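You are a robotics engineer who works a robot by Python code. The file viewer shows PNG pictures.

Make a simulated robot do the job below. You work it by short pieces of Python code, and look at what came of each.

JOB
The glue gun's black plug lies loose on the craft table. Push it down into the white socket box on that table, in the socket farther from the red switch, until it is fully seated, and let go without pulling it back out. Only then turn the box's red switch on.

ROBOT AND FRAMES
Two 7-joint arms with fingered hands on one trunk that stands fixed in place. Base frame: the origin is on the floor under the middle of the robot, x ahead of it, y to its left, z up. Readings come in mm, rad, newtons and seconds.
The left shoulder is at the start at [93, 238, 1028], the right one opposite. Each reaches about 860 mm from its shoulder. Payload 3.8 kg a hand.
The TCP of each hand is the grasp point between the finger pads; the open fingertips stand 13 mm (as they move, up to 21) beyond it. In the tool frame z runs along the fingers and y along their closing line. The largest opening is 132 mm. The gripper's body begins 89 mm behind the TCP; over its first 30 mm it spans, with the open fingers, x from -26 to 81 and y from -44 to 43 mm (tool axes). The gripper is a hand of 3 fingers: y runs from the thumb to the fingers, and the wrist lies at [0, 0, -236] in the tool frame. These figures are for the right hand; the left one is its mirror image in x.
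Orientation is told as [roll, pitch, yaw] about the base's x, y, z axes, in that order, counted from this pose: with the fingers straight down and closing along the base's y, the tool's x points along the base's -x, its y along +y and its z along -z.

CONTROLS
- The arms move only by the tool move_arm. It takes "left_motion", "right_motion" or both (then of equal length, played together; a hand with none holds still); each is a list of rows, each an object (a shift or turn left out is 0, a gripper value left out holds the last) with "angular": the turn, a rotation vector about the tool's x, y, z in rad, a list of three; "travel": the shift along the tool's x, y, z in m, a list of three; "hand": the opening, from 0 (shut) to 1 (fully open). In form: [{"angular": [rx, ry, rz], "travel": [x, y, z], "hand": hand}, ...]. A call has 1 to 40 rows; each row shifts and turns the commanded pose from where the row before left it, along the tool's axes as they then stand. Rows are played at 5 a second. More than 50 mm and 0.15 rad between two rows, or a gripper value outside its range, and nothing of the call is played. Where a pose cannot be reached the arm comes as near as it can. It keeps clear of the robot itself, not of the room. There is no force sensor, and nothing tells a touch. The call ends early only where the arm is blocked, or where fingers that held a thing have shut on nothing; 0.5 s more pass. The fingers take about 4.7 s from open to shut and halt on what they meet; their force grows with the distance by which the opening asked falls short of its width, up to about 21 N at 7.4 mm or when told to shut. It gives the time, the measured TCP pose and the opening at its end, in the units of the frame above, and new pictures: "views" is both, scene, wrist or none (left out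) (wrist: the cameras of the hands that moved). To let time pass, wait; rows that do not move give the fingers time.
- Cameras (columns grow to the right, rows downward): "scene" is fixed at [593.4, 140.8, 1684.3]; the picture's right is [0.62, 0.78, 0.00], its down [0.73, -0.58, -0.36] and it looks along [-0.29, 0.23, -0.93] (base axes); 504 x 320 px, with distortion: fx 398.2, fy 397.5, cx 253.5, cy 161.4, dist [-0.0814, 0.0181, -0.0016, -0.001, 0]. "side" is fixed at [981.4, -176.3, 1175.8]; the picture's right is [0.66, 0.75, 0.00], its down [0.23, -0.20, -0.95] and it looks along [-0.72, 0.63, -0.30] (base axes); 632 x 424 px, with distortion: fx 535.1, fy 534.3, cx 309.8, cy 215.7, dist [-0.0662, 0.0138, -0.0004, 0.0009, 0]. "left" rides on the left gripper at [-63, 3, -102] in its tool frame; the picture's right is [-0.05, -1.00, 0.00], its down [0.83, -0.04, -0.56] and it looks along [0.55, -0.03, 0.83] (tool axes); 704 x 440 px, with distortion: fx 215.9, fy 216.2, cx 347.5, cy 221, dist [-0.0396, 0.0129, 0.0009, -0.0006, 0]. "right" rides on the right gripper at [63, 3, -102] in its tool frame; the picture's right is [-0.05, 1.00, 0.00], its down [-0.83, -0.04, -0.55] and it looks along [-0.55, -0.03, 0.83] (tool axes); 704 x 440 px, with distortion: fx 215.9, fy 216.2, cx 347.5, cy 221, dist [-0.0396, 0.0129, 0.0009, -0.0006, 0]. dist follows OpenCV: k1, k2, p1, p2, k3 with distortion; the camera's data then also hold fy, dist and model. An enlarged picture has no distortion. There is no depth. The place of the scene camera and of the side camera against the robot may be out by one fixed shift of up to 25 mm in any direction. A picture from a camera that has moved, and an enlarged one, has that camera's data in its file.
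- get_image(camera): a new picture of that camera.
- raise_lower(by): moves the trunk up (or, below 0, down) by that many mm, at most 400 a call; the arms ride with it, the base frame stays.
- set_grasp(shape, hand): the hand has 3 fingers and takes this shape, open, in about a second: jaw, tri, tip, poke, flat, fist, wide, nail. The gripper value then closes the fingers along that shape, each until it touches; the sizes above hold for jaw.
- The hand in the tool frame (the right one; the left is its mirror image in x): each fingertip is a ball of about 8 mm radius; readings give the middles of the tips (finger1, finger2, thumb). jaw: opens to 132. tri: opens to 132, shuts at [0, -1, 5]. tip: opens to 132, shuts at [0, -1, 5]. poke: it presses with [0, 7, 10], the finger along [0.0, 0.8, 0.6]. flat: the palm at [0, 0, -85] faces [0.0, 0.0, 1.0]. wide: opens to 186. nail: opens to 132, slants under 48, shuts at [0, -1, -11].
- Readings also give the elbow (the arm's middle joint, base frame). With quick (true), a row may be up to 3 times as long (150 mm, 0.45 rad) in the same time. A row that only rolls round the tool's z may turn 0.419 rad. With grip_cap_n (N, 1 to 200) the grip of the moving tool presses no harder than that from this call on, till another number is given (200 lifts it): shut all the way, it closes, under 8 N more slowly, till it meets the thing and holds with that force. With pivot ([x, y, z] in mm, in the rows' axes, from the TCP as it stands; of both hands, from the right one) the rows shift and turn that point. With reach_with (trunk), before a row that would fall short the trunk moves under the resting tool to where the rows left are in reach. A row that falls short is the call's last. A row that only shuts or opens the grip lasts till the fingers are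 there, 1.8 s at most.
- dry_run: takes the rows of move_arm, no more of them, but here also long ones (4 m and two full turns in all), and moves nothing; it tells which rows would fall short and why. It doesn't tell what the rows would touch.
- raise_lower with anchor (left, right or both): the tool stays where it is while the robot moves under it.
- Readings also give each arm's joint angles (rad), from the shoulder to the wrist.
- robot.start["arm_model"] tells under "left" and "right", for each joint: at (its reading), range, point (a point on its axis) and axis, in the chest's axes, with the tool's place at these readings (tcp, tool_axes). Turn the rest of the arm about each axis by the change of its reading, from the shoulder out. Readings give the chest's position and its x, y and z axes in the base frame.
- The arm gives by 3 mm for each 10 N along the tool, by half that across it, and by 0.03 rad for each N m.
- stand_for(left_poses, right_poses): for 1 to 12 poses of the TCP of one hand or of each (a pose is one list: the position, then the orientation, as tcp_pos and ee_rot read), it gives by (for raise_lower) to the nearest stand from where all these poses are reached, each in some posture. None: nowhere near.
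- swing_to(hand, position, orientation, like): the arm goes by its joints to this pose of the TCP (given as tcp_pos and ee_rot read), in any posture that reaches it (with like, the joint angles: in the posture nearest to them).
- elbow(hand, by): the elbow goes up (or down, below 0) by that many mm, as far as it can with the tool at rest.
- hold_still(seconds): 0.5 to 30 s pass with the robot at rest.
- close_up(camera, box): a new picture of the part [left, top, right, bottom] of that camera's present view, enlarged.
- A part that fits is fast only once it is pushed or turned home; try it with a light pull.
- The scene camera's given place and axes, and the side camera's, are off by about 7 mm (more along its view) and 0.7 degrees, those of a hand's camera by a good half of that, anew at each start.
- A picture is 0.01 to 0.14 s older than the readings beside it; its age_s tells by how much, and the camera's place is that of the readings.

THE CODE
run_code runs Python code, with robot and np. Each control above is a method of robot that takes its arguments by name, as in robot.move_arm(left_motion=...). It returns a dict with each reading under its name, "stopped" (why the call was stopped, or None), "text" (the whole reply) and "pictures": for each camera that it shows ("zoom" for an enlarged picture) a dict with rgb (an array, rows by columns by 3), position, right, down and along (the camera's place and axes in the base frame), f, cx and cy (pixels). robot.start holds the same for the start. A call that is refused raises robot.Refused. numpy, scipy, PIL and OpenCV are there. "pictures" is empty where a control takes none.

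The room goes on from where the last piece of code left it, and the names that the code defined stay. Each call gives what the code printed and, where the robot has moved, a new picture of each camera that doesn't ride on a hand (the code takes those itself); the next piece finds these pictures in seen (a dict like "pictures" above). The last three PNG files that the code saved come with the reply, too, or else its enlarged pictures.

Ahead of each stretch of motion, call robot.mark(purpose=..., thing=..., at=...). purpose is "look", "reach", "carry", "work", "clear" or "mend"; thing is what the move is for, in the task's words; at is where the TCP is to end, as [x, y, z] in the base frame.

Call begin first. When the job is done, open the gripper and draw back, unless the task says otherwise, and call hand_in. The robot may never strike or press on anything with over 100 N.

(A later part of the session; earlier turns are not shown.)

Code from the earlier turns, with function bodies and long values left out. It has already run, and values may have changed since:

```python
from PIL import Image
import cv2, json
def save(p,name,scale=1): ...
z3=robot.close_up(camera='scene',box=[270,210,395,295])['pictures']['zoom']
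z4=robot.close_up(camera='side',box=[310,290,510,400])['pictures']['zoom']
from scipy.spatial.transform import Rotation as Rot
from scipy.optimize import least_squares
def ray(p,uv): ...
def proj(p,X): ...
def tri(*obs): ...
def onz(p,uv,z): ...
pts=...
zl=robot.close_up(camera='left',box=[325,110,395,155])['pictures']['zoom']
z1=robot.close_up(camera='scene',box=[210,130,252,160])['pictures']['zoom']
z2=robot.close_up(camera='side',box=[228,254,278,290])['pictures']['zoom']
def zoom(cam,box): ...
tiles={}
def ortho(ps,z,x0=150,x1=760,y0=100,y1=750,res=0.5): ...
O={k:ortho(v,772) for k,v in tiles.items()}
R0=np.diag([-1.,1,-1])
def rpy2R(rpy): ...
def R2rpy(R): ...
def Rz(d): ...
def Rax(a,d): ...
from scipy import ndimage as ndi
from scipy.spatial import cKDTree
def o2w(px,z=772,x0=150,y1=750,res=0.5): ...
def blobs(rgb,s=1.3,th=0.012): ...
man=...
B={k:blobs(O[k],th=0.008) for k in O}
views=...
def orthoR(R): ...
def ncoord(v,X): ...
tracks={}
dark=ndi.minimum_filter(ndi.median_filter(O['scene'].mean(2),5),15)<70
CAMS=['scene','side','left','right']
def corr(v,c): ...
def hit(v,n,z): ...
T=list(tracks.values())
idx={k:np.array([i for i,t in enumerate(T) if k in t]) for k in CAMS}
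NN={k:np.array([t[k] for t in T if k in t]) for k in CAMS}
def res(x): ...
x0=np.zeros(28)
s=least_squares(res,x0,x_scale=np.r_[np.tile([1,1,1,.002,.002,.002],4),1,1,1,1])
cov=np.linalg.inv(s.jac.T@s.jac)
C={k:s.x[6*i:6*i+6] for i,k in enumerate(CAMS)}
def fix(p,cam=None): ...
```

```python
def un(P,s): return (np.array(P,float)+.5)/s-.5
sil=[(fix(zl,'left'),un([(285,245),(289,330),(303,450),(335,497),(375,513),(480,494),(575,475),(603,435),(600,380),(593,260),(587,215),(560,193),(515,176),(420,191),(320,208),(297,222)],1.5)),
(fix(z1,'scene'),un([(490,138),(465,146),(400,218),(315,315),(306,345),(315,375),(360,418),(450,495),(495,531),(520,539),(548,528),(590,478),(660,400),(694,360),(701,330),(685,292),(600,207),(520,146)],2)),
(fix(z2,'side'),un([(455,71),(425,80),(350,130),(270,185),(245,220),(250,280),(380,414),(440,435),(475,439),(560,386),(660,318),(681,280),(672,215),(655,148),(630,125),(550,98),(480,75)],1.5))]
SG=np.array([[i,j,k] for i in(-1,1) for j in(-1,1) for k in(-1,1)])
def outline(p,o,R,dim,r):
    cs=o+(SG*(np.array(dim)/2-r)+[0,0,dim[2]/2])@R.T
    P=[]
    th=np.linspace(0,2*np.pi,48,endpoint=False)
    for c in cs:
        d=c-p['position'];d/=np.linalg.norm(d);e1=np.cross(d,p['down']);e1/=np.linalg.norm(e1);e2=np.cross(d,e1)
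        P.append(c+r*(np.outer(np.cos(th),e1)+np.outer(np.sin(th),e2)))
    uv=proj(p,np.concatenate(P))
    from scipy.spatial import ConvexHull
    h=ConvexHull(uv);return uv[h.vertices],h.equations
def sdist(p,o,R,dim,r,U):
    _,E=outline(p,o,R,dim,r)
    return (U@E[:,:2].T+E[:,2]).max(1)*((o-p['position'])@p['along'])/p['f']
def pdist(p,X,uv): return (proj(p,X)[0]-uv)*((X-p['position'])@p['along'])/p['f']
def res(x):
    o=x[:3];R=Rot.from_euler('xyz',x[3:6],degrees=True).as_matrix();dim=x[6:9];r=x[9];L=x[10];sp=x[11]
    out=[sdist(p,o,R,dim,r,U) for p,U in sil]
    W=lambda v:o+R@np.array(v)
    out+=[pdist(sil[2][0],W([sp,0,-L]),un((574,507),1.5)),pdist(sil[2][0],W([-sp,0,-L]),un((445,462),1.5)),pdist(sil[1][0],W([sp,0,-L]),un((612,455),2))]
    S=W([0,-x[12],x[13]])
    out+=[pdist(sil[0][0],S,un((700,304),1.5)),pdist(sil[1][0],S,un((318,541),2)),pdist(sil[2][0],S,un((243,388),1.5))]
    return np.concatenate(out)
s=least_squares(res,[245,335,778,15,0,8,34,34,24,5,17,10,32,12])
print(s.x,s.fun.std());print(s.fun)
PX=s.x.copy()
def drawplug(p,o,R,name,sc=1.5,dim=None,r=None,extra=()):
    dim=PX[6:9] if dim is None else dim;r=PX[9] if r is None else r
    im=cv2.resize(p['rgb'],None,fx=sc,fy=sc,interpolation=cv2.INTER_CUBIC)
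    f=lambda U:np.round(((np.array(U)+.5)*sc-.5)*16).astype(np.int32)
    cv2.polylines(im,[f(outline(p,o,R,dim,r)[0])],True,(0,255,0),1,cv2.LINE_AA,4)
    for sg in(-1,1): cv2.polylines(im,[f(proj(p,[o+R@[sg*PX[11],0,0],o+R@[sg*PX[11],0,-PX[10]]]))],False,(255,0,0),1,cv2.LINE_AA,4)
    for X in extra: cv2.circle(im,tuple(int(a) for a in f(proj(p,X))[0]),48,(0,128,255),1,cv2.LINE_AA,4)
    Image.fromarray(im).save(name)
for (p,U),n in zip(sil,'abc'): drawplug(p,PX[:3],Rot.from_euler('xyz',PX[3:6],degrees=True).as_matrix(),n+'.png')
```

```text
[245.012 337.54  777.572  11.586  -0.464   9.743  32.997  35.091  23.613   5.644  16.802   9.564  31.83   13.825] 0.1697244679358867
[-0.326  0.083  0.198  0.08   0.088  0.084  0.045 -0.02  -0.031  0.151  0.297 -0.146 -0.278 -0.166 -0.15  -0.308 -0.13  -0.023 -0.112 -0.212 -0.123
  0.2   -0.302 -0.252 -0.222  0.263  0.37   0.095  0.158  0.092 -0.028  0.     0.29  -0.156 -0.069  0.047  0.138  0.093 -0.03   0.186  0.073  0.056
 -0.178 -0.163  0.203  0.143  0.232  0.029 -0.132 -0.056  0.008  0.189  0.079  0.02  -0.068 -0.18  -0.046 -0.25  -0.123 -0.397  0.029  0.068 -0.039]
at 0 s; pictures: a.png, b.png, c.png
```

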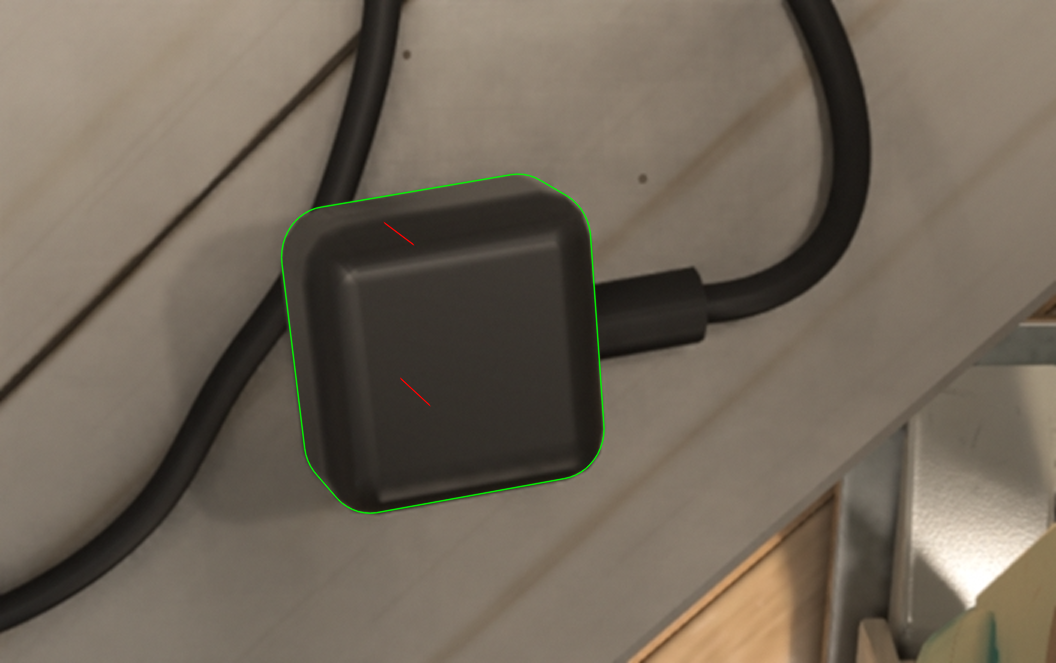

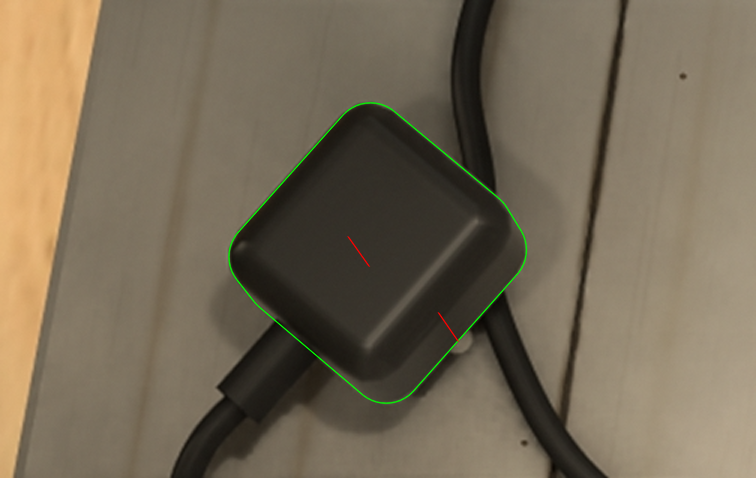

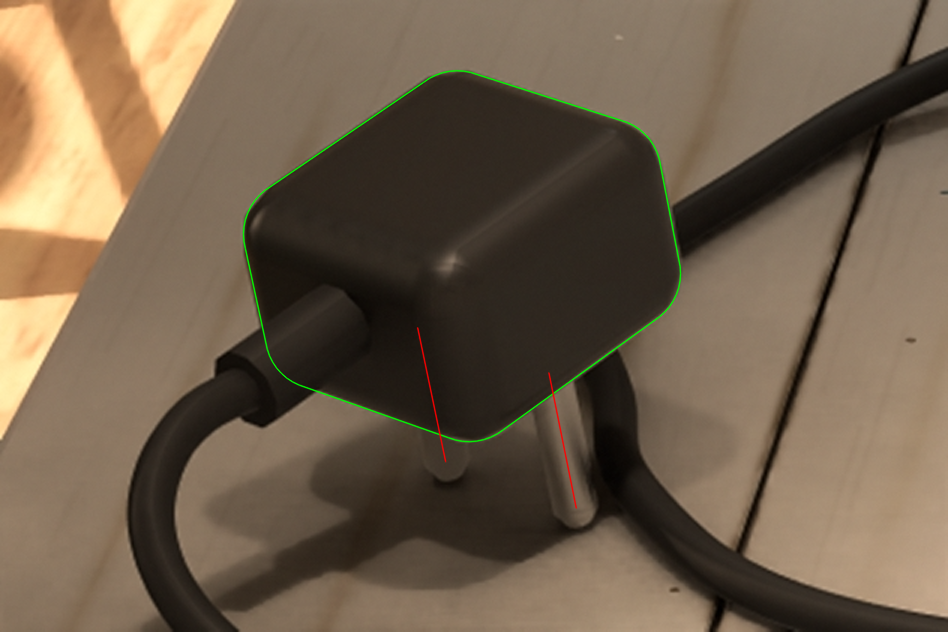

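```python
s1=zoom('scene',[335,232,392,276]);s2=zoom('side',[418,305,502,358]);s3=zoom('side',[318,310,366,342])
save(s1,'a.png',2);save(s2,'b.png',1.5);save(s3,'c.png',1.5)
```

```text
at 0 s; pictures: a.png, b.png, c.png
```

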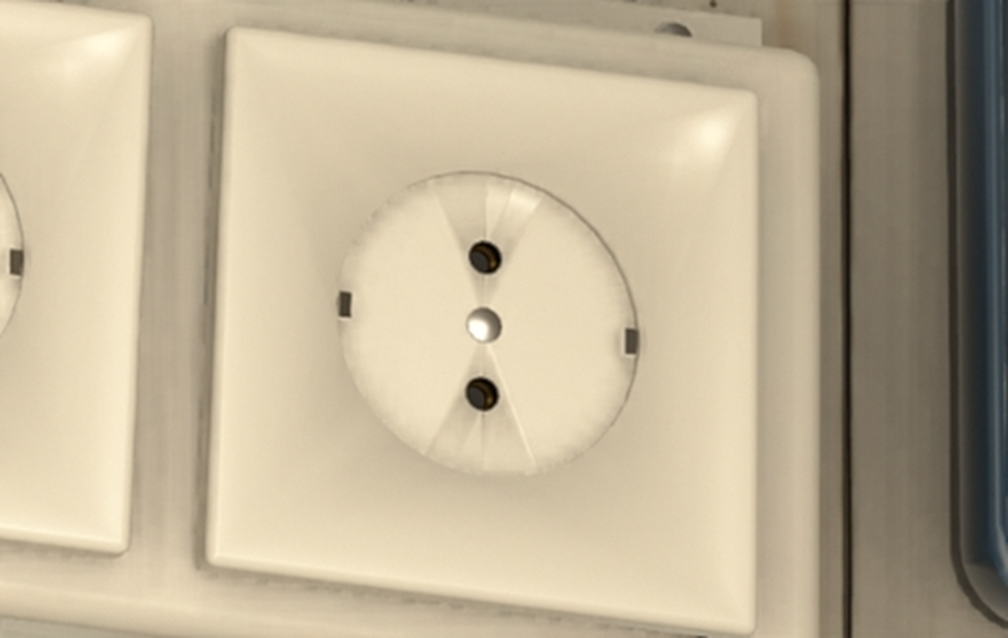

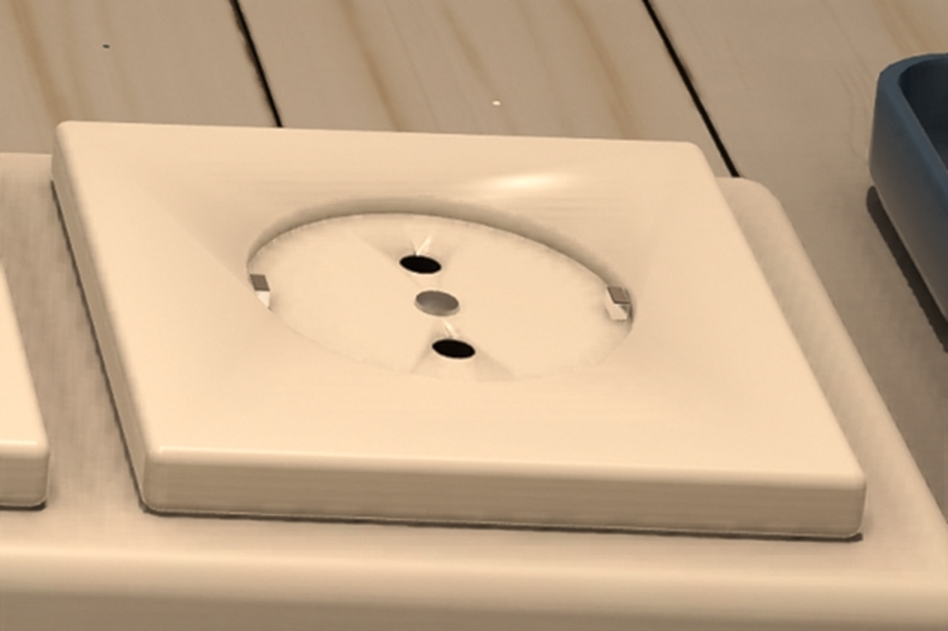

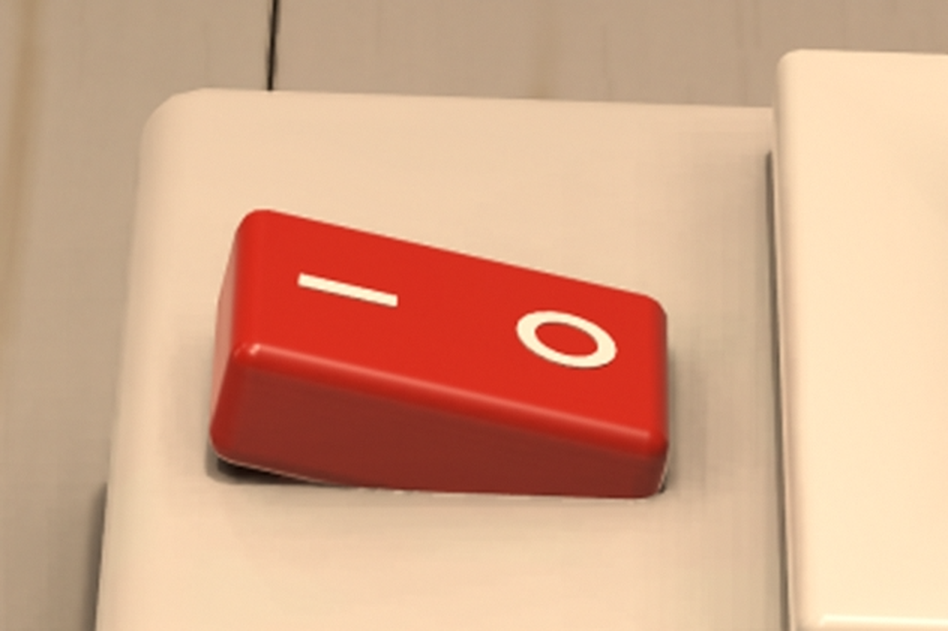

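```python
sp={'h1':((484.5,257),(420,264.5)),'h2':((481.5,394),(453.5,348.5)),'c':((483.5,325),(437,303)),'clipL':((345,304),(260,283)),'clipR':((631,341),(618,295)),
'cFL':((211,560),(151,452)),'cFR':((750,632),(862,480)),'cBL':((231,31),(62,123)),'cBR':((753,96),(695,145))}
for k,(a,b) in sp.items(): print(k,*tri((fix(s1),un(a,2)),(fix(s2),un(b,1.5))))
AM=robot.start['arm_model']['left'];AT=np.array(AM['at']);RG=np.array(AM['range']);PT=np.array(AM['point']);AX=np.array(AM['axis'])
def fk(q,st):
    p=np.array(AM['tcp'],float);R=np.array(AM['tool_axes']).T;el=PT[3].copy()
    for i in range(6,-1,-1):
        Q=Rot.from_rotvec(AX[i]/np.linalg.norm(AX[i])*(q[i]-AT[i])).as_matrix()
        p=PT[i]+Q@(p-PT[i]);R=Q@R
        if i<3: el=PT[i]+Q@(el-PT[i])
    Rc=np.array(st['chest axes']).T;pc=np.array(st['chest position'])
    return pc+Rc@p,Rc@R,pc+Rc@el
def ik(p,R,q0,st):
    def f(q):
        a,b,_=fk(q,st);return np.r_[a-p,200*Rot.from_matrix(b@R.T).as_rotvec(),0.5*(q-q0)]
    s=least_squares(f,np.clip(q0,RG[:,0]+.021,RG[:,1]-.021),bounds=(RG[:,0]+.02,RG[:,1]-.02));return s.x,np.linalg.norm(s.fun[:6])
st=robot.start
print(fk(st['left_joint angles'],st))
def pose(st): return np.array(st['left_tcp_pos'],float),rpy2R(st['left_ee_rot'])
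def rows_from(p,R,path):
    rows=[]
    for w in path:
        r={'travel':[float(a) for a in R.T@(np.array(w[0])-p)/1000],'angular':[float(a) for a in Rot.from_matrix(R.T@w[1]).as_rotvec()]}
        if len(w)>2 and w[2] is not None: r['hand']=float(w[2])
        rows.append(r);p,R=np.array(w[0],float),w[1]
    return rows
def slerp(A,B,t): return A@Rot.from_rotvec(t*Rot.from_matrix(A.T@B).as_rotvec()).as_matrix()
def line(p,R,p1,R1,n,ease=True):
    ts=np.arange(1,n+1)/n
    if ease: ts=0.5*ts+0.5*(3*ts**2-2*ts**3)
    return [(p+(p1-p)*t,slerp(R,R1,t)) for t in ts]
Rp=Rot.from_euler('xyz',PX[3:6],degrees=True).as_matrix()
p,R=pose(st)
for y in (90,-90):
    Rg=Rp@Rz(y)@R0;pg=PX[:3]+Rp@[0,0,24]
    print(y,robot.dry_run(left_motion=rows_from(p,R,line(p,R,pg+Rp@[0,0,80],Rg,16)+line(pg+Rp@[0,0,80],Rg,pg,Rg,4)))['text'])
    print(robot.stand_for(left_poses=[list(pg)+list(R2rpy(Rg))])['text'])
```

```text
h1 [624.552 408.723 800.97 ] [0.1, 0.1]
h2 [639.257 393.858 801.11 ] [0.1, 0.1]
c [631.929 401.251 801.467] [0.1, 0.1]
clipL [616.45  386.146 803.24 ] [0.1, 0.1]
clipR [647.413 416.68  803.463] [0.1, 0.1]
cFL [631.558 343.784 803.011] [0.2, 0.2]
cFR [689.43  400.688 803.045] [0.3, 0.3]
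cBL [574.912 401.17  803.505] [0.3, 0.3]
cBR [632.355 458.23  803.482] [0.2, 0.2]
(array([ 263.607,  351.549, 1086.221]), array([[-1.   , -0.   ,  0.   ],
       [-0.   ,  1.   ,  0.001],
       [-0.   ,  0.001, -1.   ]]), array([  17.07 ,  486.256, 1220.324]))
90 left hand would fall short: row 9, 10, 11, 12, 13, 14, 15, 16, 17, 18, 19, 20 (row 9: joint 2, 4 at its end (1 is at the shoulder); short by 9.0 mm and 0.07 rad; the last pose is in reach with the trunk moved by 100.0 mm; with reach_with the robot looks for a place from which the rows are in reach)
left fingertips at the last pose, as now bent (base frame): [[171.0, 332.0, 798.0], [175.0, 309.0, 793.0], [320.0, 346.0, 798.0]]
by: 100.0
-90 left hand would fall short: row 10, 11, 12, 13, 14, 15, 16, 17, 18, 19, 20 (row 10: joint 2, 4 at its end (1 is at the shoulder); short by 6.0 mm and 0.035 rad; the last pose is in reach with the trunk moved by 100.0 mm; with reach_with the robot looks for a place from which the rows are in reach)
left fingertips at the last pose, as now bent (base frame): [[321.0, 334.0, 794.0], [317.0, 357.0, 799.0], [172.0, 321.0, 797.0]]
by: 100.0
at 0 s; pictures: scene, side
```

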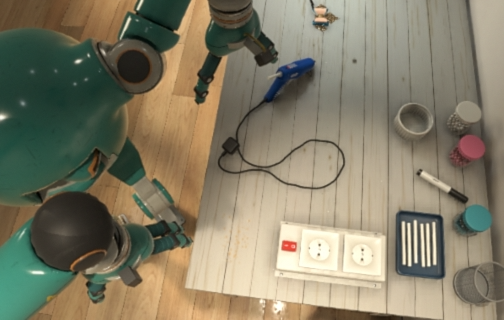

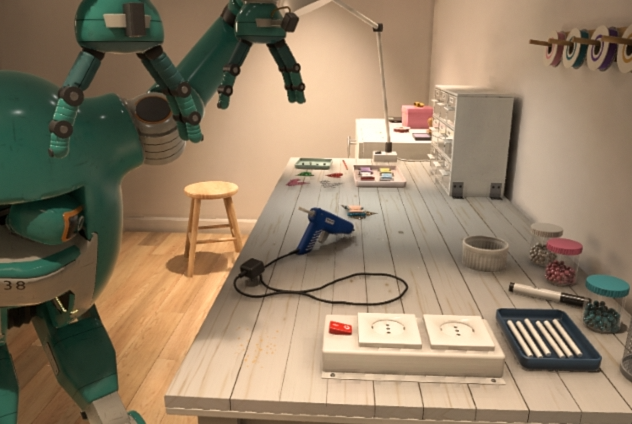

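```python
robot.mark(purpose='reach',thing="glue gun's black plug",at=[263,352,1086])
st=robot.raise_lower(by=110,anchor='left')
print(st['text'])
```

```text
clock: 2.3
left_tcp_pos: [263.0, 352.5, 1085.1]
left_ee_rot: [0.0, 0.001, 0.0]
left_gripper_width: 132.0
left_shape: jaw
left_fingertips: [[-12.0, 73.8, 4.6], [12.3, 74.1, 4.4], [0.3, -75.5, 4.3]]
left_joint angles: [1.244, 2.222, -0.571, 2.353, -0.897, 1.548, -0.908]
left_elbow: [15.0, 516.7, 1311.5]
right_tcp_pos: [436.2, 46.7, 1181.3]
right_ee_rot: [0.0, 0.001, 0.003]
right_gripper_width: 131.8
right_shape: jaw
right_fingertips: [[11.4, 74.7, 5.0], [-12.1, 74.2, 5.4], [0.1, -74.9, 3.8]]
right_joint angles: [2.173, 0.482, -0.956, 1.265, 1.812, -2.011, -0.195]
right_elbow: [358.6, -210.6, 1286.8]
trunk travel left (down, up): [-444.0, 38.0]
chest position: [13.9, 0.5, 1147.8]
chest axes: [[0.9591, 0.0, -0.2831], [0.0, 1.0, 0.0], [0.2831, 0.0, 0.9591]]
at 2 s; pictures: scene, side
```

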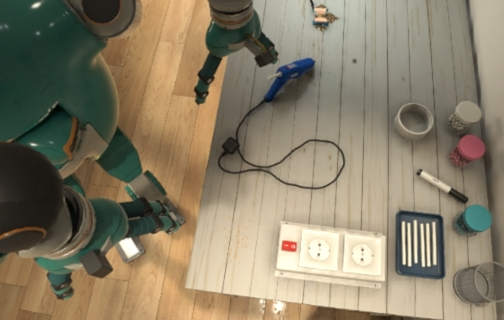

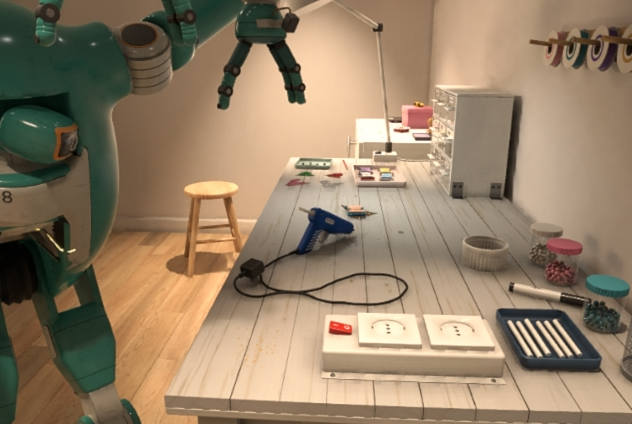

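```python
p,R=pose(st);q0=np.array(st['left_joint angles'])
st_up=st
SOCK=np.array([631.9,401.3,801.0])
for y in (90,-90):
    Rg=Rp@Rz(y)@R0;pg=PX[:3]+Rp@[0,0,24]
    for bul in (0,30,50):
        path=line(p,R,pg+Rp@[0,0,60],Rg,16)
        path=[(a+np.array([.8,.6,0])*bul*np.sin(np.pi*(i+1)/16),b) for i,(a,b) in enumerate(path)]+line(pg+Rp@[0,0,60],Rg,pg,Rg,4)
        print(y,bul,robot.dry_run(left_motion=rows_from(p,R,path))['text'])
    q=q0
    for a,b in path:
        q,e=ik(a,b,q,st);print(a,q,round(e,1),fk(q,st)[2])
    for dy in (-55,125):
        qq=q
        for a,b in line(pg,Rg,SOCK+[0,0,25],Rz(9.7+y+dy)@R0,12)[2:]:
            qq,e=ik(a,b,qq,robot.start)
        print('socket',dy,qq,e,fk(qq,robot.start)[2])
```

```text
90 0 left hand would fall short: row 6, 7, 8, 9, 10, 11, 12, 13, 14, 15, 16, 19 (row 6: joint 2, 4 at its end (1 is at the shoulder); short by 9.0 mm and 0.07 rad; another posture of the arm reaches the last pose; with reach_with the robot looks for a place from which the rows are in reach)
left fingertips at the last pose, as now bent (base frame): [[171.0, 332.0, 799.0], [175.0, 309.0, 794.0], [320.0, 346.0, 799.0]]
90 30 left hand would fall short: row 11, 12 (row 11: joint 2, 4 at its end (1 is at the shoulder); short by 18.0 mm and 0.122 rad; another posture of the arm reaches the last pose; with reach_with the robot looks for a place from which the rows are in reach)
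left fingertips at the last pose, as now bent (base frame): [[171.0, 332.0, 799.0], [175.0, 309.0, 794.0], [320.0, 346.0, 799.0]]
90 50 every row is in reach
left fingertips at the last pose, as now bent (base frame): [[171.0, 332.0, 799.0], [175.0, 309.0, 794.0], [320.0, 346.0, 799.0]]
[ 270.221  357.184 1076.796] [ 1.222  2.223 -0.587  2.353 -0.928  1.519 -0.857] 0.0 [  17.598  517.379 1310.809]
[ 276.981  361.318 1066.183] [ 1.19   2.214 -0.598  2.355 -0.968  1.487 -0.777] 0.0 [  22.071  518.101 1310.439]
[ 283.014  364.733 1053.59 ] [ 1.154  2.203 -0.607  2.363 -1.014  1.451 -0.674] 0.0 [  27.251  519.065 1309.625]
[ 288.077  367.274 1039.348] [ 1.115  2.187 -0.615  2.376 -1.066  1.415 -0.548] 0.0 [  33.428  520.492 1307.934]
[ 291.96   368.815 1023.785] [ 1.075  2.166 -0.62   2.393 -1.124  1.382 -0.401] 0.0 [  40.82   522.603 1304.841]
[ 294.496  369.258 1007.233] [ 1.034  2.137 -0.623  2.414 -1.189  1.357 -0.233] 0.0 [  49.537  525.567 1299.747]
[295.566 368.543 990.021] [ 0.996  2.1   -0.626  2.436 -1.26   1.343 -0.05 ] 0.0 [  59.54   529.432 1292.074]
[295.105 366.651 972.479] [ 0.962  2.053 -0.631  2.461 -1.336  1.343  0.145] 0.0 [  70.621  534.023 1281.45 ]
[293.106 363.605 954.937] [ 0.933  1.998 -0.639  2.485 -1.414  1.356  0.345] 0.0 [  82.415  538.902 1267.909]
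[289.624 359.476 937.725] [ 0.619  1.944 -0.357  2.493 -1.476  1.373  0.542] 0.0 [  93.998  542.325 1253.9  ]
[284.767 354.374 921.173] [ 0.387  1.534 -0.004  2.493 -1.625  1.783  0.72 ] 1.9 [ 107.475  559.569 1128.042]
[278.701 348.453 905.61 ] [ 0.418  1.318 -0.011  2.493 -1.719  1.987  0.842] 6.6 [ 117.659  547.206 1061.1  ]
[271.641 341.903 891.368] [ 0.435  1.296 -0.087  2.493 -1.756  1.987  0.975] 11.1 [ 121.507  543.988 1052.982]
[263.843 334.944 878.775] [ 0.453  1.275 -0.16   2.493 -1.786  1.987  1.099] 15.3 [ 125.55   540.637 1045.552]
[255.595 327.822 868.161] [ 0.472  1.256 -0.229  2.493 -1.809  1.987  1.21 ] 19.5 [ 129.812  537.262 1039.025]
[247.21  320.801 859.858] [ 0.493  1.24  -0.292  2.493 -1.824  1.987  1.305] 23.8 [ 134.344  533.998 1033.669]
[246.891 323.23  847.919] [ 0.444  1.212 -0.287  2.493 -1.891  1.987  1.277] 21.3 [ 125.094  532.39  1022.677]
[246.425 326.779 830.47 ] [ 0.374  1.168 -0.278  2.493 -1.994  1.987  1.233] 17.0 [ 110.096  529.071 1006.442]
[245.959 330.329 813.021] [ 0.303  1.119 -0.267  2.493 -2.102  1.987  1.181] 11.8 [ 93.115 524.277 989.903]
[245.64  332.758 801.082] [ 0.253  1.081 -0.257  2.493 -2.179  1.987  1.141] 7.7 [ 80.199 519.878 978.333]
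socket -55 [ 1.557  1.071 -0.5    1.077 -1.989  1.887 -0.579] 0.000773766255830268 [346.061 435.05  981.113]
socket 125 [ 1.543  1.05  -0.449  1.077 -2.032  1.91   2.551] 0.00043817029113603616 [347.259 432.045 975.601]
-90 0 left hand would fall short: row 9, 10, 12 (row 9: joint 2, 4 at its end (1 is at the shoulder); short by 17.0 mm and 0.105 rad; another posture of the arm reaches the last pose; with reach_with the robot looks for a place from which the rows are in reach)
left fingertips at the last pose, as now bent (base frame): [[321.0, 334.0, 795.0], [317.0, 357.0, 800.0], [172.0, 320.0, 797.0]]
-90 30 left hand would fall short: row 12, 13, 14, 15, 16 (row 12: joint 4, 6 at its end (1 is at the shoulder); short by 9.0 mm and 0.052 rad; another posture of the arm reaches the last pose; with reach_with the robot looks for a place from which the rows are in reach)
left fingertips at the last pose, as now bent (base frame): [[321.0, 334.0, 795.0], [317.0, 357.0, 800.0], [172.0, 320.0, 797.0]]
-90 50 left hand would fall short: row 14, 15, 16 (row 14: joint 4, 6 at its end (1 is at the shoulder); short by 18.0 mm and 0.087 rad; another posture of the arm reaches the last pose; with reach_with the robot looks for a place from which the rows are in reach)
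left fingertips at the last pose, as now bent (base frame): [[321.0, 334.0, 796.0], [317.0, 357.0, 800.0], [172.0, 320.0, 798.0]]
[ 270.221  357.184 1076.796] [ 1.234  2.204 -0.593  2.346 -0.93   1.54  -0.962] 0.0 [  21.938  520.014 1307.208]
[ 276.981  361.318 1066.183] [ 1.217  2.173 -0.613  2.34  -0.973  1.533 -1.021] 0.0 [  31.037  523.489 1302.534]
[ 283.014  364.733 1053.59 ] [ 1.199  2.141 -0.634  2.338 -1.019  1.525 -1.087] 0.0 [  40.525  526.934 1297.167]
[ 288.077  367.274 1039.348] [ 1.18   2.107 -0.655  2.341 -1.069  1.514 -1.157] 0.0 [  50.212  530.257 1291.133]
[ 291.96   368.815 1023.785] [ 1.158  2.072 -0.675  2.349 -1.123  1.502 -1.229] 0.0 [  59.954  533.409 1284.422]
[ 294.496  369.258 1007.233] [ 1.136  2.036 -0.695  2.361 -1.179  1.49  -1.301] 0.0 [  69.649  536.366 1277.004]
[295.566 368.543 990.021] [ 1.112  1.999 -0.714  2.379 -1.239  1.479 -1.369] 0.0 [  79.235  539.113 1268.822]
[295.105 366.651 972.479] [ 1.088  1.961 -0.733  2.4   -1.303  1.47  -1.433] 0.0 [  88.676  541.637 1259.81 ]
[293.106 363.605 954.937] [ 1.064  1.921 -0.752  2.426 -1.369  1.463 -1.49 ] 0.0 [  97.961  543.91  1249.899]
[289.624 359.476 937.725] [ 1.04   1.88  -0.772  2.455 -1.439  1.461 -1.539] 0.0 [ 107.079  545.883 1239.039]
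[284.767 354.374 921.173] [ 1.018  1.837 -0.794  2.486 -1.509  1.464 -1.579] 0.0 [ 116.01   547.484 1227.228]
[278.701 348.453 905.61 ] [ 0.546  1.625 -0.271  2.493 -1.607  1.673 -1.617] 0.0 [ 120.38   556.877 1156.345]
[271.641 341.903 891.368] [ 0.449  1.305 -0.105  2.493 -1.734  1.987 -1.711] 5.2 [ 123.949  544.237 1056.014]
[263.843 334.944 878.775] [ 0.461  1.28  -0.17   2.493 -1.772  1.987 -1.769] 11.6 [ 127.01   540.802 1047.305]
[255.595 327.822 868.161] [ 0.476  1.258 -0.233  2.493 -1.802  1.987 -1.811] 17.8 [ 130.48   537.319 1039.74 ]
[247.21  320.801 859.858] [ 0.493  1.24  -0.293  2.493 -1.824  1.987 -1.836] 23.8 [ 134.502  533.947 1033.66 ]
[246.891 323.23  847.919] [ 0.445  1.212 -0.288  2.493 -1.891  1.987 -1.864] 21.3 [ 125.248  532.344 1022.669]
[246.425 326.779 830.47 ] [ 0.375  1.168 -0.279  2.493 -1.994  1.987 -1.908] 17.0 [ 110.245  529.033 1006.435]
[245.959 330.329 813.021] [ 0.303  1.119 -0.267  2.493 -2.102  1.987 -1.96 ] 11.8 [ 93.258 524.248 989.897]
[245.64  332.758 801.082] [ 0.254  1.081 -0.257  2.493 -2.179  1.987 -2.   ] 7.7 [ 80.337 519.856 978.328]
socket -55 [ 2.328  1.395 -1.995  1.63  -1.575  1.149 -2.982] 85.15281711331197 [ 305.366  462.185 1137.008]
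socket 125 [ 1.543  1.05  -0.45   1.076 -2.033  1.91  -0.591] 0.00043873438337172155 [347.321 431.98  975.655]
at 2 s; pictures: scene, side
```

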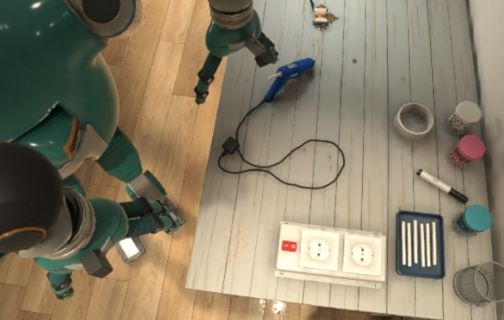

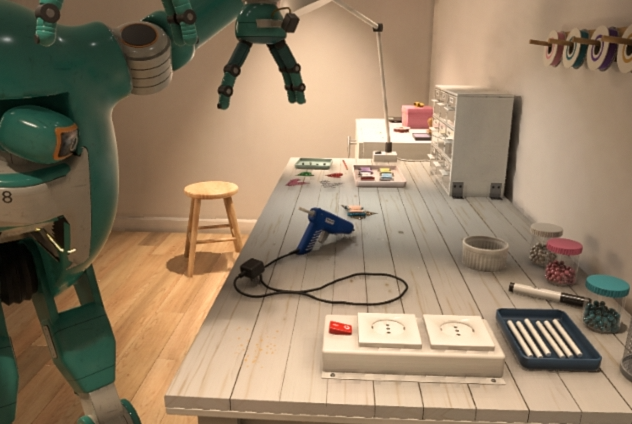

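```python
def plan(y,tilt,bul):
    Rg=Rz(9.7)@Rax([1,0,0],tilt)@Rz(y)@R0
    c=PX[:3]+Rp@[0,0,15];pg=c-Rg[:,2]*10
    Rv=Rz(9.7)@Rax([1,0,0],min(tilt,0))@Rz(y)@R0
    pa=pg+[0,0,55]
    path=line(p,R,pa,Rv,16)
    path=[(a+np.array([.9,.4,0])*bul*np.sin(np.pi*(i+1)/16),b) for i,(a,b) in enumerate(path)]+line(pa,Rv,pg,Rg,3)
    Rps=Rz(134.7);Rs=Rps@Rp.T@Rg;ps=SOCK+Rps@Rp.T@(pg-PX[:3])
    pl=pg+[25,0,60]
    path+=line(pg,Rg,pl,Rv,2)+line(pl,Rv,ps+[0,0,45],Rs,16)+line(ps+[0,0,45],Rs,ps-[0,0,8],Rs,2)
    return path
for y in (-90,90):
  for tilt in (0,4,8):
    for bul in (15,35):
        path=plan(y,tilt,bul)
        print(y,tilt,bul,robot.dry_run(left_motion=rows_from(p,R,path))['text'].split('\n')[0][:200])
    q=q0;Q=[]
    for a,b in path:
        q,e=ik(a,b,q,st);Q.append(np.r_[q,e])
    Q=np.array(Q);print(Q[[15,18,-3,-1]],Q.max(0))
```

```text
-90 0 15 left hand would fall short: row 13, 14, 15, 16, 34, 35, 36, 37, 38, 39 (row 13: joint 2, 4 at its end (1 is at the shoulder); short by 15.0 mm and 0.087 rad; another posture of the arm reaches the las
-90 0 35 left hand would fall short: row 16, 34, 35, 36, 37, 38, 39 (row 16: joint 2, 4 at its end (1 is at the shoulder); short by 12.0 mm and 0.052 rad; another posture of the arm reaches the last pose; with
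[[-0.253  2.546 -0.107  2.493 -1.48   0.422 -1.974  9.064]
 [-0.622  2.445  0.134  2.456 -2.008  0.496 -1.527  0.001]
 [-1.132  2.546  1.006  1.312 -1.283  0.812 -0.37  52.089]
 [-1.132  2.546  0.879  1.39  -1.3    0.631 -0.309 72.413]] [ 1.241  2.546  1.014  2.493 -0.923  1.528 -0.309 72.413]
-90 4 15 left hand would fall short: row 13, 14, 15, 16, 33, 34, 35, 36, 37, 38, 39 (row 13: joint 2, 4 at its end (1 is at the shoulder); short by 15.0 mm and 0.087 rad; another posture of the arm reaches the
-90 4 35 left hand would fall short: row 16, 33, 34, 35, 36, 37, 38, 39 (row 16: joint 2, 4 at its end (1 is at the shoulder); short by 12.0 mm and 0.052 rad; another posture of the arm reaches the last pose; 
[[-0.255  2.546 -0.102  2.493 -1.481  0.424 -1.971  9.133]
 [-0.664  2.513  0.198  2.463 -2.02   0.557 -1.437  0.001]
 [-1.132  2.546  0.999  1.278 -1.185  0.829 -0.451 57.059]
 [-1.132  2.546  0.875  1.36  -1.188  0.647 -0.405 76.665]] [ 1.241  2.546  1.008  2.493 -0.923  1.528 -0.405 76.665]
-90 8 15 left hand would fall short: row 13, 14, 15, 16, 33, 34, 35, 36, 37, 38, 39 (row 13: joint 2, 4 at its end (1 is at the shoulder); short by 15.0 mm and 0.087 rad; another posture of the arm reaches the
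-90 8 35 left hand would fall short: row 16, 33, 34, 35, 36, 37, 38, 39 (row 16: joint 2, 4 at its end (1 is at the shoulder); short by 12.0 mm and 0.052 rad; another posture of the arm reaches the last pose; 
[[-0.258  2.546 -0.098  2.493 -1.482  0.425 -1.967  9.19 ]
 [-1.088  2.255  0.753  2.442 -1.97   0.977 -1.591  0.001]
 [-1.132  2.546  0.992  1.247 -1.093  0.849 -0.524 62.672]
 [-1.132  2.546  0.87   1.332 -1.084  0.668 -0.491 81.618]] [ 1.241  2.546  1.003  2.493 -0.923  1.528 -0.491 81.618]
90 0 15 left hand would fall short: row 13, 14, 15, 16, 34, 35, 36, 37, 38, 39 (row 13: joint 2, 4 at its end (1 is at the shoulder); short by 15.0 mm and 0.105 rad; another posture of the arm reaches the las
90 0 35 left hand would fall short: row 16, 34, 35, 36, 37, 38, 39 (row 16: joint 2, 4 at its end (1 is at the shoulder); short by 12.0 mm and 0.07 rad; another posture of the arm reaches the last pose; with 
[[-0.253  2.546 -0.107  2.493 -1.48   0.422  1.167  9.042]
 [-0.622  2.445  0.133  2.456 -2.008  0.496  1.614  0.001]
 [-1.132  2.546  1.006  1.313 -1.283  0.812  2.772 52.05 ]
 [-1.132  2.546  0.879  1.39  -1.3    0.631  2.832 72.38 ]] [ 1.222  2.546  1.014  2.493 -0.919  1.52   2.832 72.38 ]
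90 4 15 left hand would fall short: row 13, 14, 15, 16, 33, 34, 35, 36, 37, 38, 39 (row 13: joint 2, 4 at its end (1 is at the shoulder); short by 15.0 mm and 0.105 rad; another posture of the arm reaches the
90 4 35 left hand would fall short: row 16, 33, 34, 35, 36, 37, 38, 39 (row 16: joint 2, 4 at its end (1 is at the shoulder); short by 12.0 mm and 0.07 rad; another posture of the arm reaches the last pose; w
[[-0.255  2.546 -0.103  2.493 -1.481  0.424  1.17   9.111]
 [-0.664  2.512  0.198  2.463 -2.02   0.557  1.704  0.001]
 [-1.132  2.546  0.999  1.279 -1.185  0.829  2.691 57.016]
 [-1.132  2.546  0.875  1.36  -1.188  0.648  2.737 76.627]] [ 1.222  2.546  1.008  2.493 -0.919  1.52   2.737 76.627]
90 8 15 left hand would fall short: row 13, 14, 15, 16, 33, 34, 35, 36, 37, 38, 39 (row 13: joint 2, 4 at its end (1 is at the shoulder); short by 15.0 mm and 0.105 rad; another posture of the arm reaches the
90 8 35 left hand would fall short: row 16, 33, 34, 35, 36, 37, 38, 39 (row 16: joint 2, 4 at its end (1 is at the shoulder); short by 12.0 mm and 0.07 rad; another posture of the arm reaches the last pose; w
[[-0.258  2.546 -0.098  2.493 -1.482  0.425  1.174  9.169]
 [-1.086  2.255  0.751  2.442 -1.97   0.976  1.55   0.001]
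 [-1.132  2.546  0.992  1.247 -1.093  0.849  2.618 62.625]
 [-1.132  2.546  0.87   1.332 -1.085  0.668  2.65  81.576]] [ 1.222  2.546  1.003  2.493 -0.919  1.52   2.65  81.576]
at 2 s; pictures: scene, side
```

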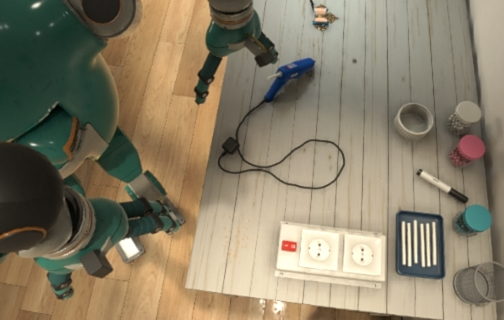

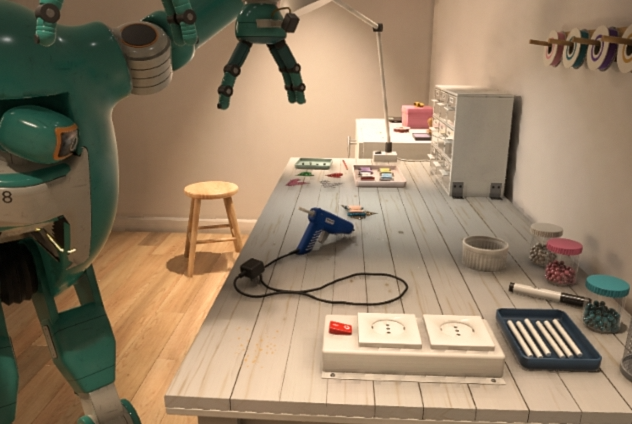

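```python
def ikfix(p,R,q0,st,j,val):
    def f(q):
        a,b,_=fk(q,st);return np.r_[a-p,200*Rot.from_matrix(b@R.T).as_rotvec(),100*(q[j]-val)]
    s=least_squares(f,q0);return s.x,np.linalg.norm(s.fun)
for tilt,up in ((0,0),(6,0),(11.6,0),(0,30),(6,30),(-8,55)):
    Rg=Rz(9.7)@Rax([1,0,0],tilt)@Rz(-90)@R0
    pg=PX[:3]+Rp@[0,0,15]-Rg[:,2]*(10+up)
    q=np.array([1.0,1.8,-.8,2.48,-1.5,1.46,-1.6]);print('tilt',tilt,up)
    for v in (1.2,.9,.6,.3,0,-.3,-.6):
        q,e=ikfix(pg,Rg,q,st,0,v);print(q,round(e,1),fk(q,st)[2])
```

```text
tilt 0 0
[ 1.2    1.794 -1.547  2.546 -2.012  1.01  -1.802] 0.0 [ 125.141  550.138 1207.385]
[ 0.9    1.786 -1.21   2.542 -1.984  1.049 -1.823] 0.0 [ 117.657  553.492 1197.266]
[ 0.6    1.758 -0.871  2.532 -1.961  1.099 -1.848] 0.0 [ 108.364  557.168 1183.827]
[ 0.3    1.683 -0.52   2.517 -1.949  1.192 -1.892] 0.0 [  92.814  561.984 1158.683]
[ 0.01   1.149 -0.     2.501 -2.051  1.72  -2.137] 1.3 [  26.239  537.452 1006.619]
[-0.199  1.583 -0.     2.514 -1.955  1.202 -2.026] 21.1 [  39.837  566.913 1140.73 ]
[-0.6    2.566  0.06   2.457 -2.103  0.382 -1.385] 0.0 [ 221.5    431.955 1320.339]
tilt 6 0
[ 1.2    1.699 -1.507  2.562 -2.047  1.186 -1.693] 0.0 [ 149.202  546.74  1188.508]
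[ 0.9    1.681 -1.161  2.557 -2.023  1.253 -1.729] 0.0 [ 137.008  552.109 1170.286]
[ 0.6    1.627 -0.81   2.547 -2.009  1.344 -1.776] 0.0 [ 121.502  557.008 1144.76 ]
[ 0.3    1.467 -0.431  2.531 -2.024  1.528 -1.866] 0.0 [  93.743  558.433 1091.667]
[ 0.075  0.917 -0.     2.529 -2.231  2.012 -2.209] 9.3 [ 27.121 498.436 942.352]
[-0.079  1.244 -0.     2.553 -2.106  1.619 -2.091] 32.2 [  15.819  549.316 1037.668]
[-0.615  2.943 -0.     2.469 -2.558  0.244 -0.703] 1.7 [ 273.573  326.227 1335.673]
tilt 11.6 0
[ 1.2    1.599 -1.479  2.564 -2.061  1.35  -1.607] 0.0 [ 173.187  540.339 1168.133]
[ 0.9    1.571 -1.127  2.559 -2.047  1.446 -1.659] 0.0 [ 156.261  547.156 1141.162]
[ 0.6    1.485 -0.767  2.548 -2.051  1.581 -1.73 ] 0.0 [ 134.204  551.097 1102.23 ]
[ 0.3    1.219 -0.36   2.531 -2.132  1.867 -1.897] 0.0 [  92.715  537.143 1016.571]
[ 0.128  0.651 -0.     2.542 -2.532  2.283 -2.408] 15.0 [ 29.9   436.806 881.912]
[ 0.024  0.842 -0.     2.576 -2.388  2.059 -2.279] 40.1 [  7.753 483.79  926.559]
[-0.626  3.175 -0.     2.468 -2.759  0.214 -0.332] 2.9 [ 291.013  253.919 1329.799]
tilt 0 30
[ 1.2    1.867 -1.439  2.588 -1.889  1.049 -1.858] 0.0 [ 108.456  549.689 1224.776]
[ 0.9    1.861 -1.11   2.583 -1.863  1.067 -1.865] 0.0 [ 105.35   551.3   1219.712]
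[ 0.6    1.845 -0.781  2.571 -1.841  1.092 -1.875] 0.0 [ 101.142  553.392 1212.57 ]
[ 0.3    1.799 -0.446  2.555 -1.828  1.147 -1.894] 0.0 [  93.41   557.292 1197.884]
[ 0.009  1.436 -0.     2.539 -1.877  1.517 -2.013] 1.6 [  50.599  562.849 1091.966]
[-0.334  2.285 -0.     2.52  -1.79   0.639 -1.782] 6.1 [ 149.709  491.787 1312.125]
[-0.6    2.074  0.356  2.497 -1.801  0.888 -1.833] 0.0 [ 124.439  528.359 1261.569]
tilt 6 30
[ 1.2    1.752 -1.389  2.607 -1.932  1.235 -1.725] 0.0 [ 137.916  547.855 1202.541]
[ 0.9    1.731 -1.046  2.601 -1.909  1.291 -1.748] 0.0 [ 129.783  552.246 1186.718]
[ 0.6    1.675 -0.698  2.588 -1.895  1.376 -1.779] 0.0 [ 118.585  557.055 1162.47 ]
[ 0.3    1.486 -0.312  2.571 -1.916  1.588 -1.855] 0.0 [  95.111  559.494 1100.789]
[ 0.098  1.166 -0.     2.576 -2.015  1.859 -2.038] 13.7 [  48.036  538.656 1009.359]
[-0.416  2.712 -0.     2.531 -1.89   0.382 -1.452] 14.0 [ 218.929  386.819 1362.276]
[-0.6    2.332  0.324  2.511 -1.834  0.808 -1.62 ] 0.0 [ 180.802  481.918 1298.786]
tilt -8 55
[ 1.2    2.06  -1.438  2.559 -1.651  0.856 -2.161] 0.0 [  58.815  542.882 1261.905]
[ 0.9    2.072 -1.141  2.554 -1.618  0.809 -2.158] 0.0 [  65.132  538.241 1272.545]
[ 0.6    2.103 -0.855  2.543 -1.584  0.747 -2.157] 0.0 [  73.423  531.012 1286.06 ]
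[ 0.3    2.174 -0.591  2.529 -1.542  0.645 -2.162] 0.0 [  87.702  516.937 1307.125]
[ 0.     2.36  -0.394  2.511 -1.448  0.423 -2.2  ] 0.0 [ 121.793  478.577 1346.235]
[-0.3    2.815 -0.372  2.492  0.973  0.129 -4.51 ] 0.0 [ 205.245  362.417 1387.607]
[-0.6    3.367 -0.538  2.474  1.565  0.767 -4.949] 0.0 [ 287.496  205.74  1331.718]
at 2 s; pictures: none, as the robot has not moved
```

```python
st=robot.raise_lower(by=37,anchor='left')
print(st['text'])
p,R=pose(st);q0=np.array(st['left_joint angles'])
for tilt,up in ((0,0),(6,0),(11.6,0),(0,30),(6,30),(11.6,30)):
    Rg=Rz(9.7)@Rax([1,0,0],tilt)@Rz(-90)@R0
    pg=PX[:3]+Rp@[0,0,15]-Rg[:,2]*(10+up)
    q=np.array([1.0,1.8,-.8,2.48,-1.5,1.46,-1.6]);print('tilt',tilt,up)
    for v in (.9,.6,.3):
        q,e=ikfix(pg,Rg,q,st,0,v);print(q,round(e,1),fk(q,st)[2])
```

```text
clock: 3.6
left_tcp_pos: [264.9, 352.9, 1085.1]
left_ee_rot: [0.0, 0.005, 0.001]
left_gripper_width: 132.0
left_shape: jaw
left_fingertips: [[-12.0, 73.8, 4.6], [12.3, 74.1, 4.4], [0.3, -75.5, 4.3]]
left_joint angles: [1.061, 1.99, -0.616, 2.334, -1.07, 1.555, -0.81]
left_elbow: [27.8, 537.1, 1314.7]
right_tcp_pos: [438.0, 47.1, 1218.9]
right_ee_rot: [0.0, 0.001, 0.003]
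right_gripper_width: 131.8
right_shape: jaw
right_fingertips: [[11.4, 74.7, 5.0], [-12.1, 74.2, 5.4], [0.1, -74.9, 3.8]]
right_joint angles: [2.028, 0.403, -0.958, 1.11, 1.752, -2.011, -0.328]
right_elbow: [323.5, -197.0, 1321.7]
trunk travel left (down, up): [-481.0, 1.0]
chest position: [-16.4, -1.0, 1183.7]
chest axes: [[0.9921, 0.0, -0.1255], [0.0, 1.0, 0.0], [0.1255, 0.0, 0.9921]]
tilt 0 0
[ 0.9    1.603 -1.415  2.382 -2.035  1.04  -1.844] 0.0 [ 114.392  549.12  1200.541]
[ 0.6    1.568 -1.059  2.376 -2.023  1.141 -1.901] 0.0 [  95.009  554.575 1174.247]
[ 0.3    1.464 -0.686  2.363 -2.031  1.291 -1.981] 0.0 [  68.593  556.377 1133.264]
tilt 6 0
[ 0.9    1.52  -1.382  2.394 -2.079  1.216 -1.758] 0.0 [ 132.09   543.452 1181.113]
[ 0.6    1.47  -1.02   2.387 -2.08   1.341 -1.832] 0.0 [ 108.409  548.859 1146.803]
[ 0.3    1.327 -0.637  2.373 -2.117  1.532 -1.945] 0.0 [  75.306  545.845 1091.902]
tilt 11.6 0
[ 0.9    1.433 -1.358  2.392 -2.106  1.378 -1.694] 0.0 [ 149.42   535.435 1160.795]
[ 0.6    1.369 -0.994  2.385 -2.127  1.528 -1.786] 0.0 [ 121.223  539.97  1118.564]
[ 0.3    1.186 -0.603  2.371 -2.208  1.754 -1.941] 0.0 [  81.098  529.286 1050.915]
tilt 0 30
[ 0.9    1.665 -1.326  2.434 -1.944  1.083 -1.877] 0.0 [ 102.834  551.176 1217.519]
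[ 0.6    1.627 -0.974  2.426 -1.933  1.172 -1.916] 0.0 [  88.277  556.157 1193.627]
[ 0.3    1.521 -0.604  2.412 -1.942  1.318 -1.976] 0.0 [  67.021  559.085 1153.421]
tilt 6 30
[ 0.9    1.563 -1.284  2.447 -1.994  1.271 -1.775] 0.0 [ 124.773  546.    1194.033]
[ 0.6    1.504 -0.925  2.439 -1.995  1.395 -1.833] 0.0 [ 105.414  550.952 1159.181]
[ 0.3    1.337 -0.537  2.424 -2.038  1.607 -1.936] 0.0 [  76.158  547.288 1097.64 ]
tilt 11.6 30
[ 0.9    1.458 -1.256  2.445 -2.024  1.448 -1.698] 0.0 [ 146.276  537.396 1169.213]
[ 0.6    1.376 -0.892  2.436 -2.048  1.606 -1.778] 0.0 [ 121.806  540.751 1123.322]
[ 0.3    1.145 -0.492  2.421 -2.15   1.879 -1.94 ] 0.0 [  83.878  524.288 1041.854]
at 4 s; pictures: scene, side
```

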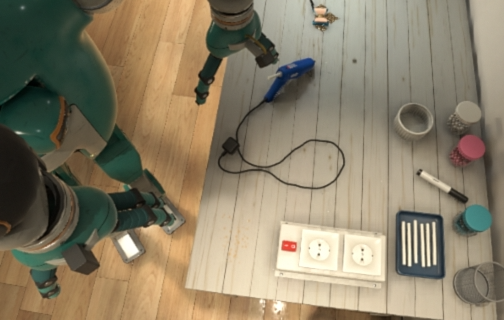

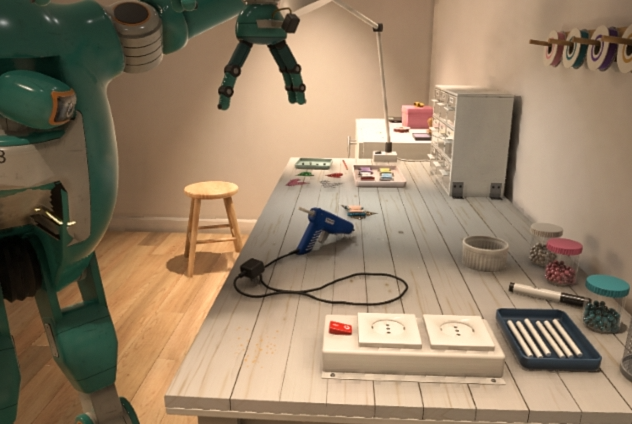

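```python
Rg=Rz(9.7)@Rax([1,0,0],11.6)@Rz(-90)@R0
pg=PX[:3]+Rp@[0,0,15]-Rg[:,2]*10
pa=pg-Rg[:,2]*40
for bul in (0,15,25,35):
    path=line(p,R,pa,Rg,16)
    path=[(a+np.array([.9,.4,0])*bul*np.sin(np.pi*(i+1)/16),b,max(0.45,1-0.042*(i+1))) for i,(a,b) in enumerate(path)]
    print(bul,robot.dry_run(left_motion=rows_from(p,R,path+line(pa,Rg,pg,Rg,4)))['text'])
    q=q0;Q=[]
    for w in path:
        q,e=ik(w[0],w[1],q,st);Q.append(np.r_[q,e])
    print(np.array(Q)[:,3],Q[-1])
```

```text
0 every row is in reach
left fingertips at the last pose, as now bent (base frame): [[320.0, 334.0, 796.0], [316.0, 357.0, 801.0], [172.0, 320.0, 799.0]]
[2.344 2.362 2.382 2.403 2.423 2.441 2.458 2.471 2.48  2.485 2.486 2.484 2.479 2.472 2.464 2.457] [ 0.755  1.432 -1.046  2.457 -2.003  1.542 -1.731  0.   ]
15 every row is in reach
left fingertips at the last pose, as now bent (base frame): [[320.0, 334.0, 796.0], [316.0, 357.0, 801.0], [171.0, 320.0, 799.0]]
[2.335 2.343 2.354 2.366 2.38  2.393 2.406 2.418 2.429 2.438 2.444 2.449 2.452 2.453 2.455 2.457] [ 0.752  1.432 -1.042  2.457 -2.003  1.544 -1.732  0.   ]
25 every row is in reach
left fingertips at the last pose, as now bent (base frame): [[320.0, 334.0, 796.0], [316.0, 357.0, 801.0], [171.0, 320.0, 799.0]]
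[2.328 2.33  2.335 2.342 2.351 2.361 2.372 2.383 2.395 2.406 2.416 2.425 2.433 2.441 2.449 2.457] [ 0.75   1.431 -1.039  2.457 -2.003  1.545 -1.733  0.   ]
35 every row is in reach
left fingertips at the last pose, as now bent (base frame): [[320.0, 334.0, 796.0], [316.0, 357.0, 801.0], [171.0, 320.0, 799.0]]
[2.322 2.317 2.316 2.317 2.322 2.328 2.337 2.348 2.36  2.373 2.387 2.401 2.415 2.429 2.443 2.457] [ 0.748  1.43  -1.037  2.457 -2.003  1.546 -1.733  0.   ]
at 4 s; pictures: scene, side
```

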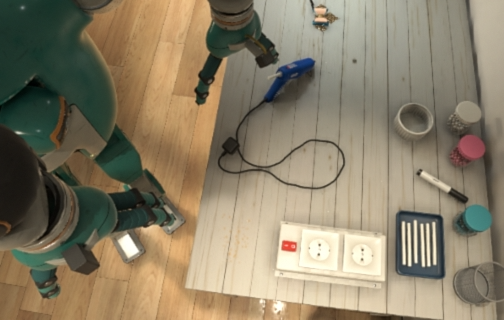

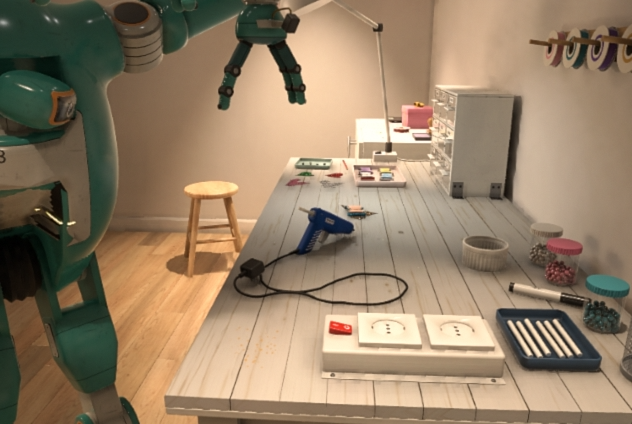

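```python
LV={}
LV['L0']=dict(st=robot.start,tiles=tiles['left'])
LV['L1']=dict(st=st,tiles=[zoom('left',[x,y,x+128,y+80]) for x in (20,135,250,365) for y in (0,70,140)])
path=line(p,R,pa,Rg,16)
path=[(a+np.array([.9,.4,0])*12*np.sin(np.pi*(i+1)/16),b,max(0.42,1-0.042*(i+1))) for i,(a,b) in enumerate(path)]
robot.mark(purpose='reach',thing="glue gun's black plug",at=[float(a) for a in pg])
st=robot.move_arm(left_motion=rows_from(p,R,path),views='wrist')
cmd=(pa,Rg)
print(st['text']);print(pa,R2rpy(Rg))
save(st['pictures']['left'],'a.png',1.5)
```

```text
clock: 7.3
left_tcp_pos: [246.8, 322.6, 842.2]
left_ee_rot: [0.004, 0.203, -1.401]
left_gripper_width: 55.3
left_shape: jaw
left_fingertips: [[-11.8, 36.0, 4.7], [12.0, 36.8, 5.0], [0.3, -36.0, 3.8]]
left_joint angles: [0.752, 1.429, -1.035, 2.466, -2.005, 1.552, -1.723]
left_elbow: [135.9, 540.2, 1148.5]
right_tcp_pos: [435.5, 47.3, 1219.3]
right_ee_rot: [0.0, -0.003, 0.003]
right_gripper_width: 131.8
right_shape: jaw
right_fingertips: [[11.4, 74.7, 5.0], [-12.1, 74.2, 5.4], [0.1, -74.9, 3.8]]
right_joint angles: [2.033, 0.405, -0.956, 1.115, 1.754, -2.011, -0.325]
right_elbow: [325.2, -197.6, 1321.6]
left joints allow a turn about the tool's z of: [1.222, -4.887]
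trunk travel left (down, up): [-481.0, 1.0]
chest position: [-16.8, -1.0, 1183.5]
chest axes: [[0.992, 0.0, -0.1266], [0.0, 1.0, 0.0], [0.1266, 0.0, 0.992]]
[247.098 324.641 841.245] [ 0.     0.202 -1.401]
at 7 s; pictures: scene, side, a.png
```

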